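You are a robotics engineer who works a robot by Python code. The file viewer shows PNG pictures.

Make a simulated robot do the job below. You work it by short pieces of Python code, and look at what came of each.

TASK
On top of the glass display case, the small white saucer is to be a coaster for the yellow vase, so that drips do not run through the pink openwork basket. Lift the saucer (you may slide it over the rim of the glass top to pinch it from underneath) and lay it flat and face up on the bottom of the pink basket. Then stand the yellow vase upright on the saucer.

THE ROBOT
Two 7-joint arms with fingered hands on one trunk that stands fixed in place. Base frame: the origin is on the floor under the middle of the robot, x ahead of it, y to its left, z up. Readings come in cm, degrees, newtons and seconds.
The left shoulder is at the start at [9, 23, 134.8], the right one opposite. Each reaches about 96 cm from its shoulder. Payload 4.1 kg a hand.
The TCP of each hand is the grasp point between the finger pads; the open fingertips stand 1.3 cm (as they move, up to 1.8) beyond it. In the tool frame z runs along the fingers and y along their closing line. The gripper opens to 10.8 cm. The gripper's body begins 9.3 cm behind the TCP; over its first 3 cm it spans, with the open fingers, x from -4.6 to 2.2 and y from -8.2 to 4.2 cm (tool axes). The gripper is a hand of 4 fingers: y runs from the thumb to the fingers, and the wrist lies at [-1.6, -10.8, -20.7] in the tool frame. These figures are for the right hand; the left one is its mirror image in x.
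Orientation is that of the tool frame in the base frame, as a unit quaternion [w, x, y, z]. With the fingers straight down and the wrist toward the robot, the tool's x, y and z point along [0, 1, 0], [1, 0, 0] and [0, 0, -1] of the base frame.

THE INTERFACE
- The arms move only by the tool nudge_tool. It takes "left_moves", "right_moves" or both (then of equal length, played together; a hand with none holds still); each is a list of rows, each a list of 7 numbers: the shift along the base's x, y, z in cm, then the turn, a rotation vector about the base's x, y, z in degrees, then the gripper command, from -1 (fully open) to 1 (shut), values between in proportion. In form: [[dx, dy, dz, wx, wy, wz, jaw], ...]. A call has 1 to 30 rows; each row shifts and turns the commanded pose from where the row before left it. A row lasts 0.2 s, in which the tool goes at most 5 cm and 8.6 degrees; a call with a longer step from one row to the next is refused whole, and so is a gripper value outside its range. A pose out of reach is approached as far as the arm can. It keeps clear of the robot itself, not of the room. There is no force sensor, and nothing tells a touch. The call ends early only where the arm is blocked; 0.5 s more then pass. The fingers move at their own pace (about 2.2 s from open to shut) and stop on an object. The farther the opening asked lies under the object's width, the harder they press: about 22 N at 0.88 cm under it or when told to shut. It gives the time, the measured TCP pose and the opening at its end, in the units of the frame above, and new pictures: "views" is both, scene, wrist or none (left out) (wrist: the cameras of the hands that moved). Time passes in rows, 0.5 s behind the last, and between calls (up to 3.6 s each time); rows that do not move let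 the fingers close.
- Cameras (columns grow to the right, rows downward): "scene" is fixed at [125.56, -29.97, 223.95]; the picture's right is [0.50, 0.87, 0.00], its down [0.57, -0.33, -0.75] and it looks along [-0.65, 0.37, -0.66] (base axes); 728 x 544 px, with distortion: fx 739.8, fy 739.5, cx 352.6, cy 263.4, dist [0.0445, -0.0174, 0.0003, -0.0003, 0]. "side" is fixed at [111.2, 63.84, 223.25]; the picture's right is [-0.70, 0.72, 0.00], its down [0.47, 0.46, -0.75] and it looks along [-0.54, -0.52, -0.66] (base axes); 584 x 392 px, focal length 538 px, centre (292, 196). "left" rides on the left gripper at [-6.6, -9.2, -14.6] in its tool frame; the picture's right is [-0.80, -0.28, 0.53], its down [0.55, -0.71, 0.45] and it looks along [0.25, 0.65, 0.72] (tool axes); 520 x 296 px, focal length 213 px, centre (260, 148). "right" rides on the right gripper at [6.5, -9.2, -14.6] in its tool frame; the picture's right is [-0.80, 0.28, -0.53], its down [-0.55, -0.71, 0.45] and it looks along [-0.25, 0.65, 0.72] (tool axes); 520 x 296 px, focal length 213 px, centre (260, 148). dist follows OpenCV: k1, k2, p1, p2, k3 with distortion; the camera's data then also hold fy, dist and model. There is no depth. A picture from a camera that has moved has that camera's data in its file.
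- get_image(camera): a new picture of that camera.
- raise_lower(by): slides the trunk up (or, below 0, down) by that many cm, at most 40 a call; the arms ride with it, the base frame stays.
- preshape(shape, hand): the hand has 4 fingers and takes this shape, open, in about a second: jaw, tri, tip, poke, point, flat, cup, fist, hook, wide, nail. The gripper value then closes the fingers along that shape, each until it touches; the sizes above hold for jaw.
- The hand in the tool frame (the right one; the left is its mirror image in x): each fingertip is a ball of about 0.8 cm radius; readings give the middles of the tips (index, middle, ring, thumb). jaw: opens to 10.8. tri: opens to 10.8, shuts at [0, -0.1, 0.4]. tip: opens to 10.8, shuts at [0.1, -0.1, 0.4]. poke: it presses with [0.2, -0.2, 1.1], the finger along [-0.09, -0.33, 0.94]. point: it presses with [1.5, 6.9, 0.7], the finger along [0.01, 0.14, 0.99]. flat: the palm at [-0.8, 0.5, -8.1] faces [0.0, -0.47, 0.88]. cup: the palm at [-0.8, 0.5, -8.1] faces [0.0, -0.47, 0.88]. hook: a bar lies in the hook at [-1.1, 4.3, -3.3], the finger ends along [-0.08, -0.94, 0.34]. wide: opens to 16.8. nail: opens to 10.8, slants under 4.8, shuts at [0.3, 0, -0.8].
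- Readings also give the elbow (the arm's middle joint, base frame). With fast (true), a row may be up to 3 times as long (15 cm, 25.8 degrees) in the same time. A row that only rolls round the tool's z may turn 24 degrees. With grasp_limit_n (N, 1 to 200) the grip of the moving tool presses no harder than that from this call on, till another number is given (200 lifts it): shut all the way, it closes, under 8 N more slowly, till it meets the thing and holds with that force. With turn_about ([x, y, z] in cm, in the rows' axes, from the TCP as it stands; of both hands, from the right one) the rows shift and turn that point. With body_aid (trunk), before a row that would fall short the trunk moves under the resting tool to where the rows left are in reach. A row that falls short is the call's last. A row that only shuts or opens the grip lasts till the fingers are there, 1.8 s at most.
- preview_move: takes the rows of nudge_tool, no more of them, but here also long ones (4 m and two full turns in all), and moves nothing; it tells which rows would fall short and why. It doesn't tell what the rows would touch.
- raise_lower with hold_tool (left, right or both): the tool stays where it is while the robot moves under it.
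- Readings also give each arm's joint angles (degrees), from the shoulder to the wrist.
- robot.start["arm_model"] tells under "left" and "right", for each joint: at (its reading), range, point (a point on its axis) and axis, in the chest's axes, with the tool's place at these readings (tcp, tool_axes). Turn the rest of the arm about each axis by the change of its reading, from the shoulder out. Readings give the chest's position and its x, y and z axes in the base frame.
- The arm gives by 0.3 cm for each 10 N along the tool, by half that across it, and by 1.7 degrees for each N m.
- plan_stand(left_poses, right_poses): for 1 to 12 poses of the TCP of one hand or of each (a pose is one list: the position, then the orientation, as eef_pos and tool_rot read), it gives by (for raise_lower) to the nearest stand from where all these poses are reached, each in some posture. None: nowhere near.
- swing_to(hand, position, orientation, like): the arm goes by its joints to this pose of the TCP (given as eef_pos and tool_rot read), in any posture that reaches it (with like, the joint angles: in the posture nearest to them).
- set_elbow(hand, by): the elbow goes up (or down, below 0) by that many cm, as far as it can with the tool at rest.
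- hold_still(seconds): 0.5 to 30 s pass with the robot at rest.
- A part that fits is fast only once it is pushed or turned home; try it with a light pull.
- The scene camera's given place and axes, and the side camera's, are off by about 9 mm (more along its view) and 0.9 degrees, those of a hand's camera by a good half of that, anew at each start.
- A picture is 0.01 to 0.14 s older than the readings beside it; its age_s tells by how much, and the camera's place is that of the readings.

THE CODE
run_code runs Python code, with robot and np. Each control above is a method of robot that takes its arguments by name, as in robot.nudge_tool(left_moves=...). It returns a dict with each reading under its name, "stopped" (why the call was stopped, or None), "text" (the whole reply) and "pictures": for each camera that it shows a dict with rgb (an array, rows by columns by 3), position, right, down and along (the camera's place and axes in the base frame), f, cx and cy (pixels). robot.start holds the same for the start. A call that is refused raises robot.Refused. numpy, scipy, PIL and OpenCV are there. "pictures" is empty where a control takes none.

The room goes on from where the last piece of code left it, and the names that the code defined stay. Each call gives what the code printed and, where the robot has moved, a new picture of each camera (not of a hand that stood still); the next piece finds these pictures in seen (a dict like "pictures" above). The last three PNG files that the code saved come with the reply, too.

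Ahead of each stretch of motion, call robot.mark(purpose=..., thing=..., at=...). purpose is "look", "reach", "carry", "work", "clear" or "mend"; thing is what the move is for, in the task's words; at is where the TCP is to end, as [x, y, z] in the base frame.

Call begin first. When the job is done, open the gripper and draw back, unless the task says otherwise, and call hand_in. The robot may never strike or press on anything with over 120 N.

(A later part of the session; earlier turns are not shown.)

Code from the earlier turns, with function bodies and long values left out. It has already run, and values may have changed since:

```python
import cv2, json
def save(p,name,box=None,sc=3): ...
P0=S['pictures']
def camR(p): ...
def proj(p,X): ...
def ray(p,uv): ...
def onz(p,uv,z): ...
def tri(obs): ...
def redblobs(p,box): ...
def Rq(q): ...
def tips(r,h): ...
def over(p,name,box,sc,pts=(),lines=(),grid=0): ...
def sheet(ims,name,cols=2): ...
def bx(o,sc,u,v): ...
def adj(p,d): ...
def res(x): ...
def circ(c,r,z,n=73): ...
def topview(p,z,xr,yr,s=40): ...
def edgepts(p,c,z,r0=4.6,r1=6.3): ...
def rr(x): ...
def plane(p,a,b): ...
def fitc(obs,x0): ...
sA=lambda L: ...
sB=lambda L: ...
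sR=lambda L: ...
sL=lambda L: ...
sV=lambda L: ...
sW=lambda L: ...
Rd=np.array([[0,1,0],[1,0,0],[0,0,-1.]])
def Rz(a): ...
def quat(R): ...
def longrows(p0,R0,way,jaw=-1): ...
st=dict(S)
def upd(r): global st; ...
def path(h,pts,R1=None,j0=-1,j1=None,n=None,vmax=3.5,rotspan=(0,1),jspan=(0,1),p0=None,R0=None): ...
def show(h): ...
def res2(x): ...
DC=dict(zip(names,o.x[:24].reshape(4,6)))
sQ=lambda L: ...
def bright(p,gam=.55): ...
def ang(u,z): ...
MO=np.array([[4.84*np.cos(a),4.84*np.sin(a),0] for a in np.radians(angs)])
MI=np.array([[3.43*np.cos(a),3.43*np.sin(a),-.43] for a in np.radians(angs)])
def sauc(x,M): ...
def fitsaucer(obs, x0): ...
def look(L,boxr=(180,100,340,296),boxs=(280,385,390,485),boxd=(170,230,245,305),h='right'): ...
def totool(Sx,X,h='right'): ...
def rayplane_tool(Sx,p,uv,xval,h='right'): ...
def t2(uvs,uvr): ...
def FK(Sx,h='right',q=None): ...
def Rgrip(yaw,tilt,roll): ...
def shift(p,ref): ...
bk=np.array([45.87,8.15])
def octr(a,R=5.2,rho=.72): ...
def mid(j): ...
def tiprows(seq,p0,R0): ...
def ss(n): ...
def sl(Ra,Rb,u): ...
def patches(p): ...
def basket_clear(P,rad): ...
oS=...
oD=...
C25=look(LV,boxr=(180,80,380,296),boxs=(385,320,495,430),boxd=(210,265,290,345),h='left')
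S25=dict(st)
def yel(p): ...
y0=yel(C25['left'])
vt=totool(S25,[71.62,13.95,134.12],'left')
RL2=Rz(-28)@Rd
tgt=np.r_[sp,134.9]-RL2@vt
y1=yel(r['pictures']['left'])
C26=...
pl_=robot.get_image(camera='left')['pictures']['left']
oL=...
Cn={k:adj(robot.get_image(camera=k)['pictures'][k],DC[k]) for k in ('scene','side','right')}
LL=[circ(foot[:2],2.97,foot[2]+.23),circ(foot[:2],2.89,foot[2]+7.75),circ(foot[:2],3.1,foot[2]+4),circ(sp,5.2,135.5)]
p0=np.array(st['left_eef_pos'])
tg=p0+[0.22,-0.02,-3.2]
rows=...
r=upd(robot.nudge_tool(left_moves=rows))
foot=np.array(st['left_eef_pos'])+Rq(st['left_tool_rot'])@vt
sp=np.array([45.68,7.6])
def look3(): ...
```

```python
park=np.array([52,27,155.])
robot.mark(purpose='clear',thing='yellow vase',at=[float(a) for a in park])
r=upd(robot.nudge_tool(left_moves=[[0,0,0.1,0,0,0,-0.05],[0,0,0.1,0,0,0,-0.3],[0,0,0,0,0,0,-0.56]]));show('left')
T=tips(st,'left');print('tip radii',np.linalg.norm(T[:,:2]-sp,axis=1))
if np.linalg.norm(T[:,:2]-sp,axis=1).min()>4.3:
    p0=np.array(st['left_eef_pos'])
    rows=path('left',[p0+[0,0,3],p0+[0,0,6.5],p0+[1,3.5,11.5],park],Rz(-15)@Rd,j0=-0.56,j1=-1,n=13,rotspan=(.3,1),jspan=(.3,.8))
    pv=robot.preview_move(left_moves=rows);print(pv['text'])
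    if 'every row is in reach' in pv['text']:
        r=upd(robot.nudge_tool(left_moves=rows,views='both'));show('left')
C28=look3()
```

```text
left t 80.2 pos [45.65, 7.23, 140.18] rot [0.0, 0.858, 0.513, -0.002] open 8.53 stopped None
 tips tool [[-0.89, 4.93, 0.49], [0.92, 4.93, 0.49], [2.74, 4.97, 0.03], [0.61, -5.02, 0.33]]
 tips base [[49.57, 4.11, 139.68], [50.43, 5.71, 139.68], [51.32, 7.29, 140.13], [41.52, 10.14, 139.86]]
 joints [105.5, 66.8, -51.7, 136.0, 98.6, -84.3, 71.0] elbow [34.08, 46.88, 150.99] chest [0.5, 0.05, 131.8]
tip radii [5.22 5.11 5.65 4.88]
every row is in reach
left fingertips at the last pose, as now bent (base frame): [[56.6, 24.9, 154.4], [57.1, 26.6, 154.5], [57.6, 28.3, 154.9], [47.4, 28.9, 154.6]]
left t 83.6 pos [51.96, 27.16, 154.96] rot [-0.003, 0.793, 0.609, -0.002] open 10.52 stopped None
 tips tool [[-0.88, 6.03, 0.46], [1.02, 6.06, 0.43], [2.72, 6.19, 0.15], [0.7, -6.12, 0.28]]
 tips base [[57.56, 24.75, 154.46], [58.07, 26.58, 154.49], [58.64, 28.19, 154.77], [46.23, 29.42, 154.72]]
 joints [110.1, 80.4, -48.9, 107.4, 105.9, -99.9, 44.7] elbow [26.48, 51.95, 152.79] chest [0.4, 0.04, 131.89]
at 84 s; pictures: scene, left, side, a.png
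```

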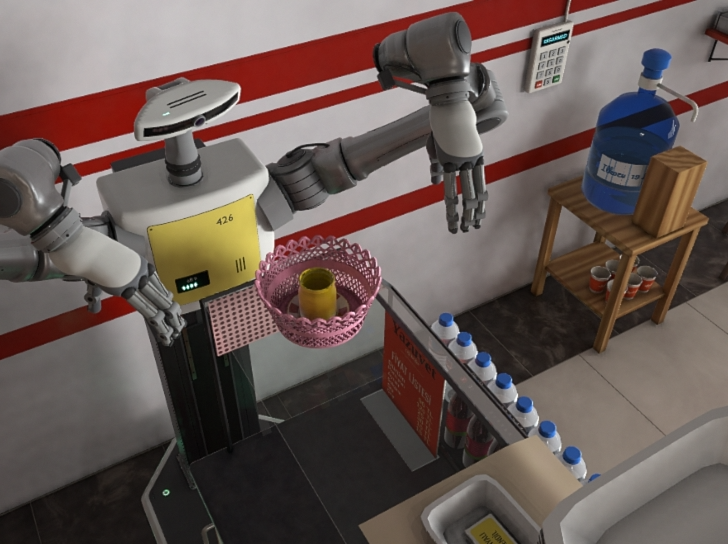

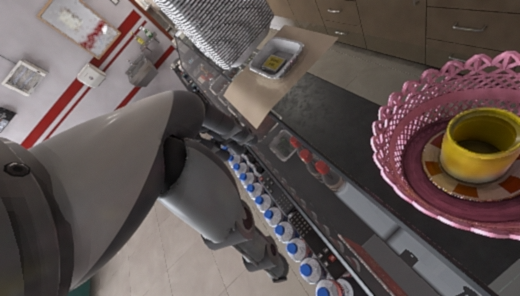

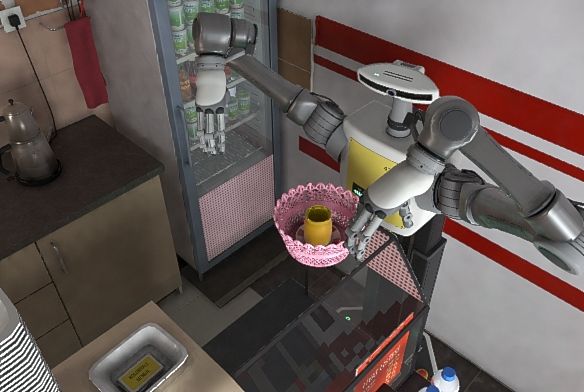

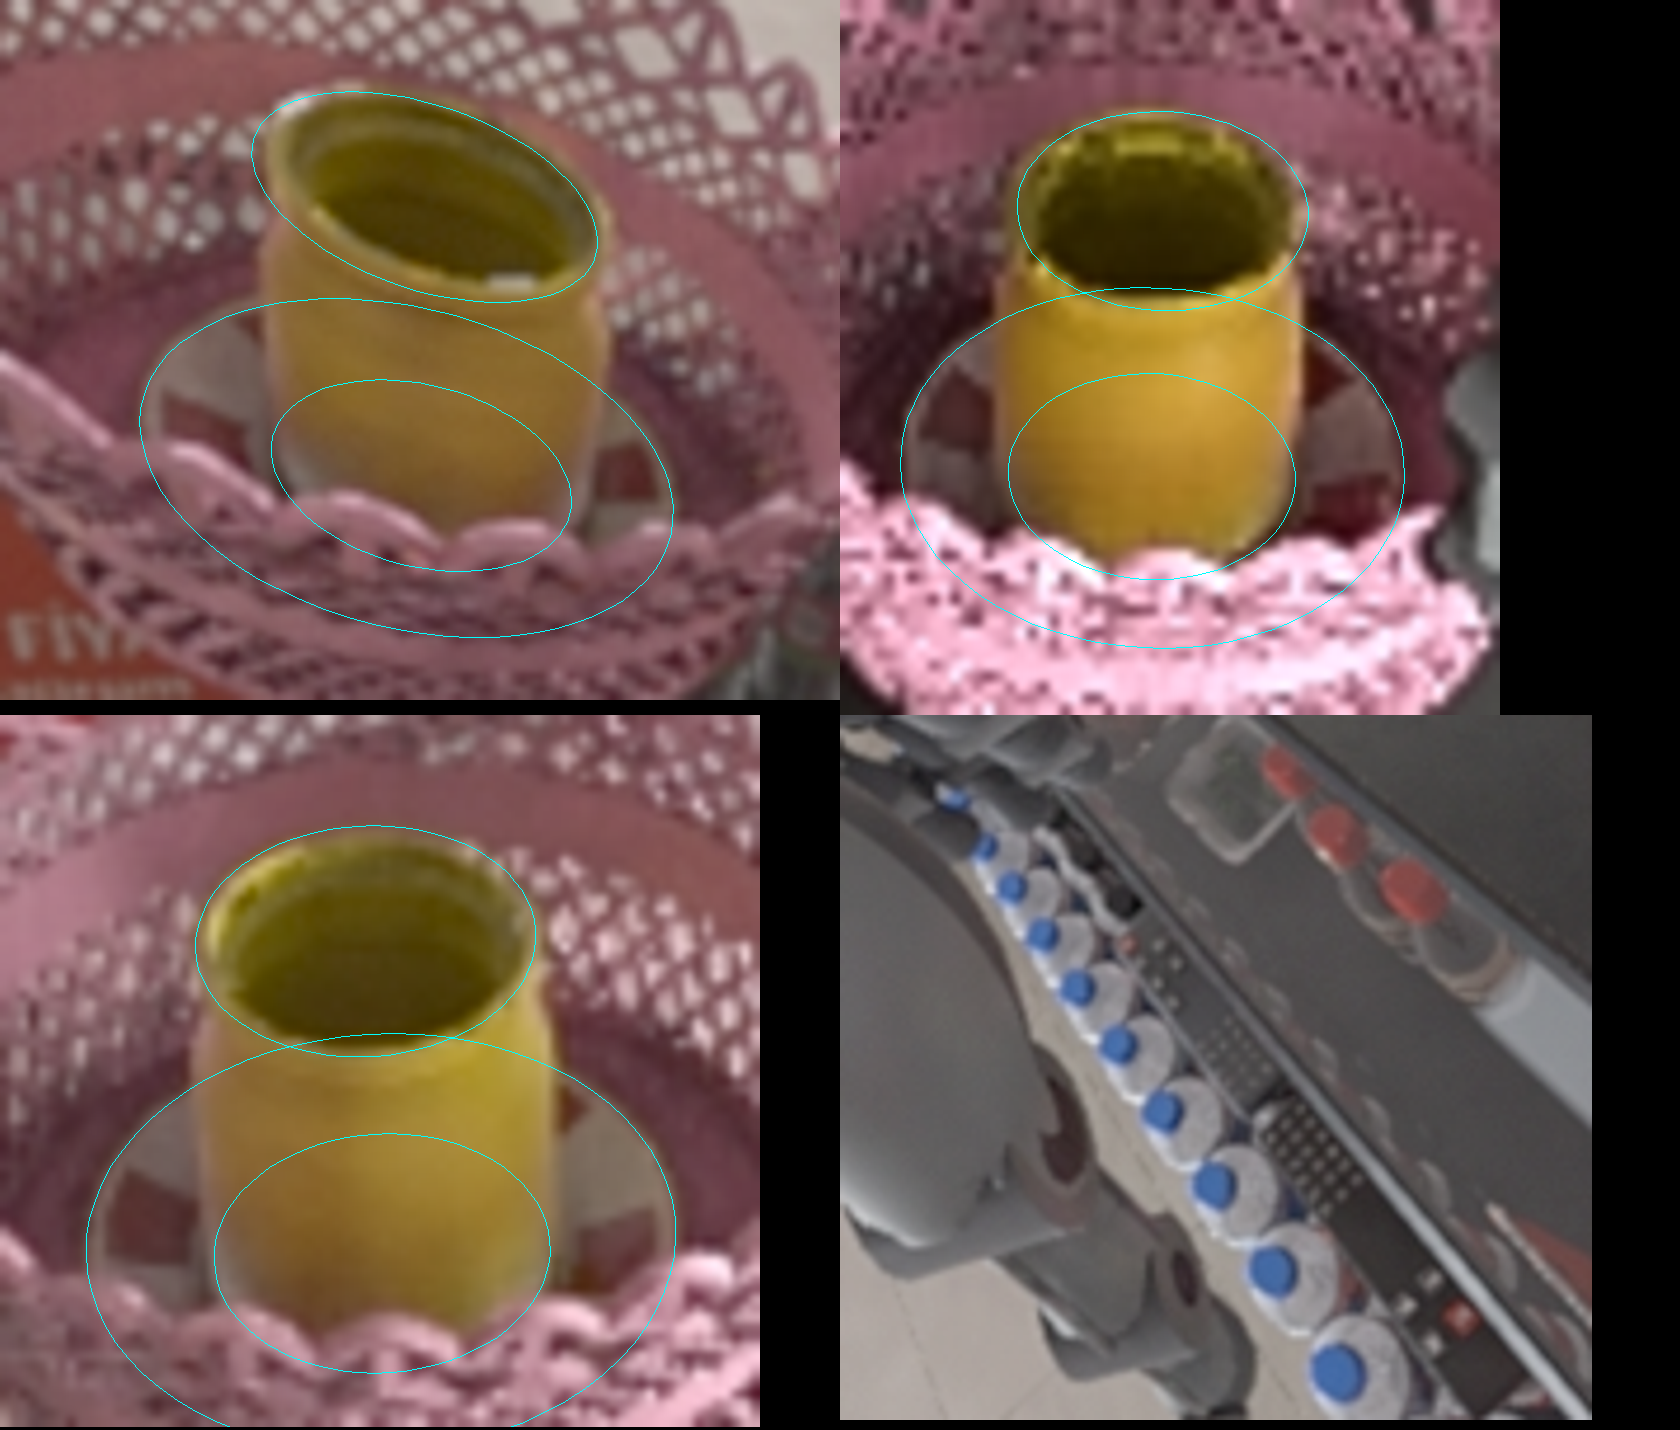

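```python
Cf={k:adj(robot.get_image(camera=k)['pictures'][k],DC[k]) for k in ('scene','left')}
over(bright(Cf['left'],.7),'a.png',(360,40,520,250),5,[],[circ(sp,5.2,135.45),circ(sp,2.89,142.6),circ(bk,7.16,134.45)])
d=np.abs(cv2.GaussianBlur(Cf['scene']['rgb'],(3,3),0).astype(int)-cv2.GaussianBlur(P0['scene']['rgb'],(3,3),0)).max(2)
save(np.clip(d*3,0,255).astype(np.uint8),'b.png',None,1.5)
```

```text
at 84 s; pictures: a.png, b.png
```

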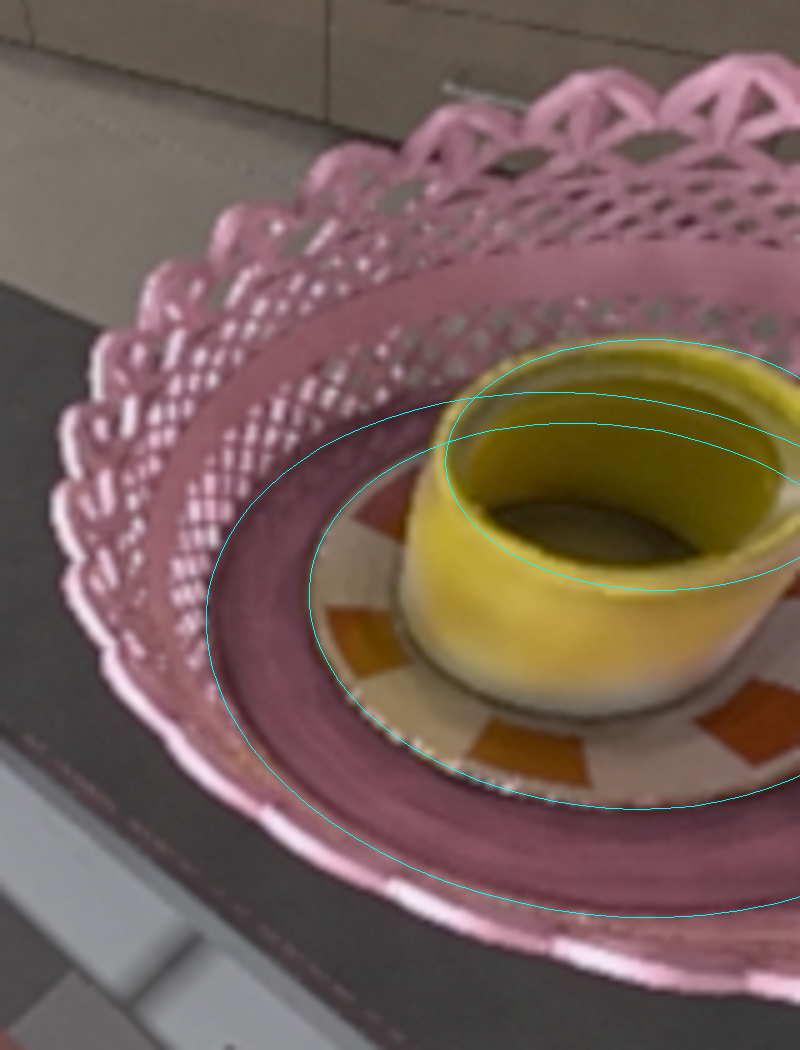

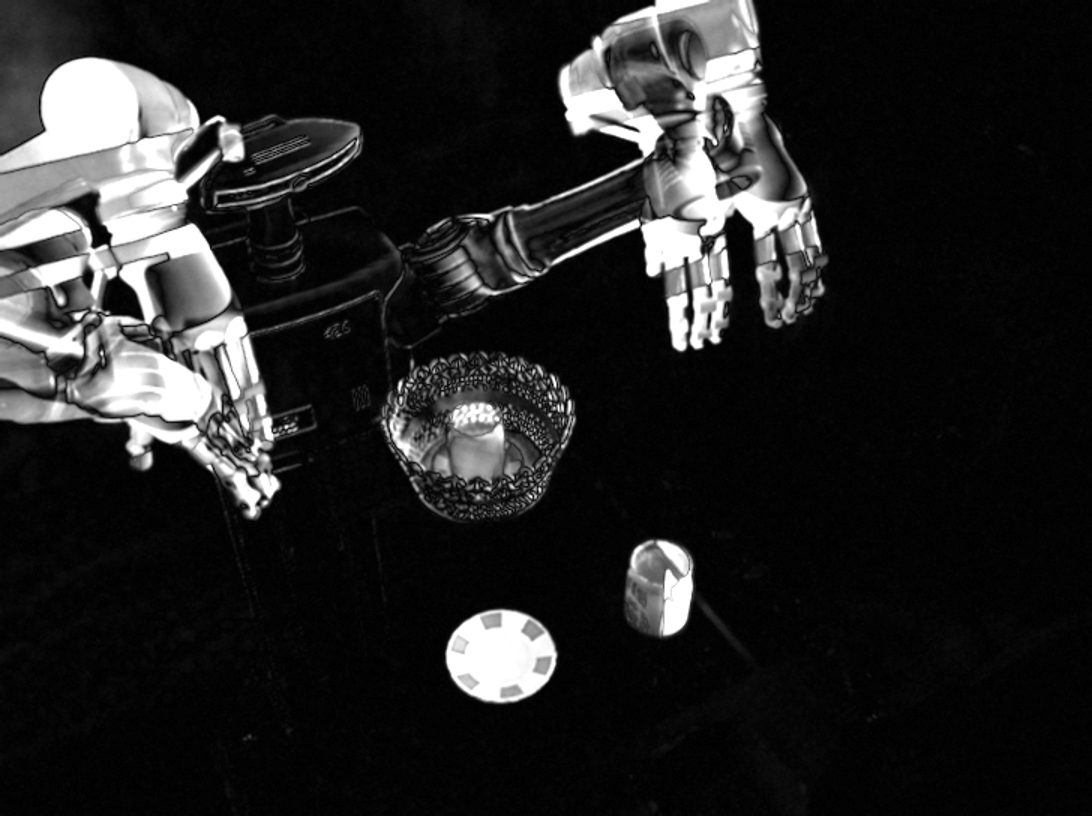

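Request:
hand_in()

```text
Handed in.
```

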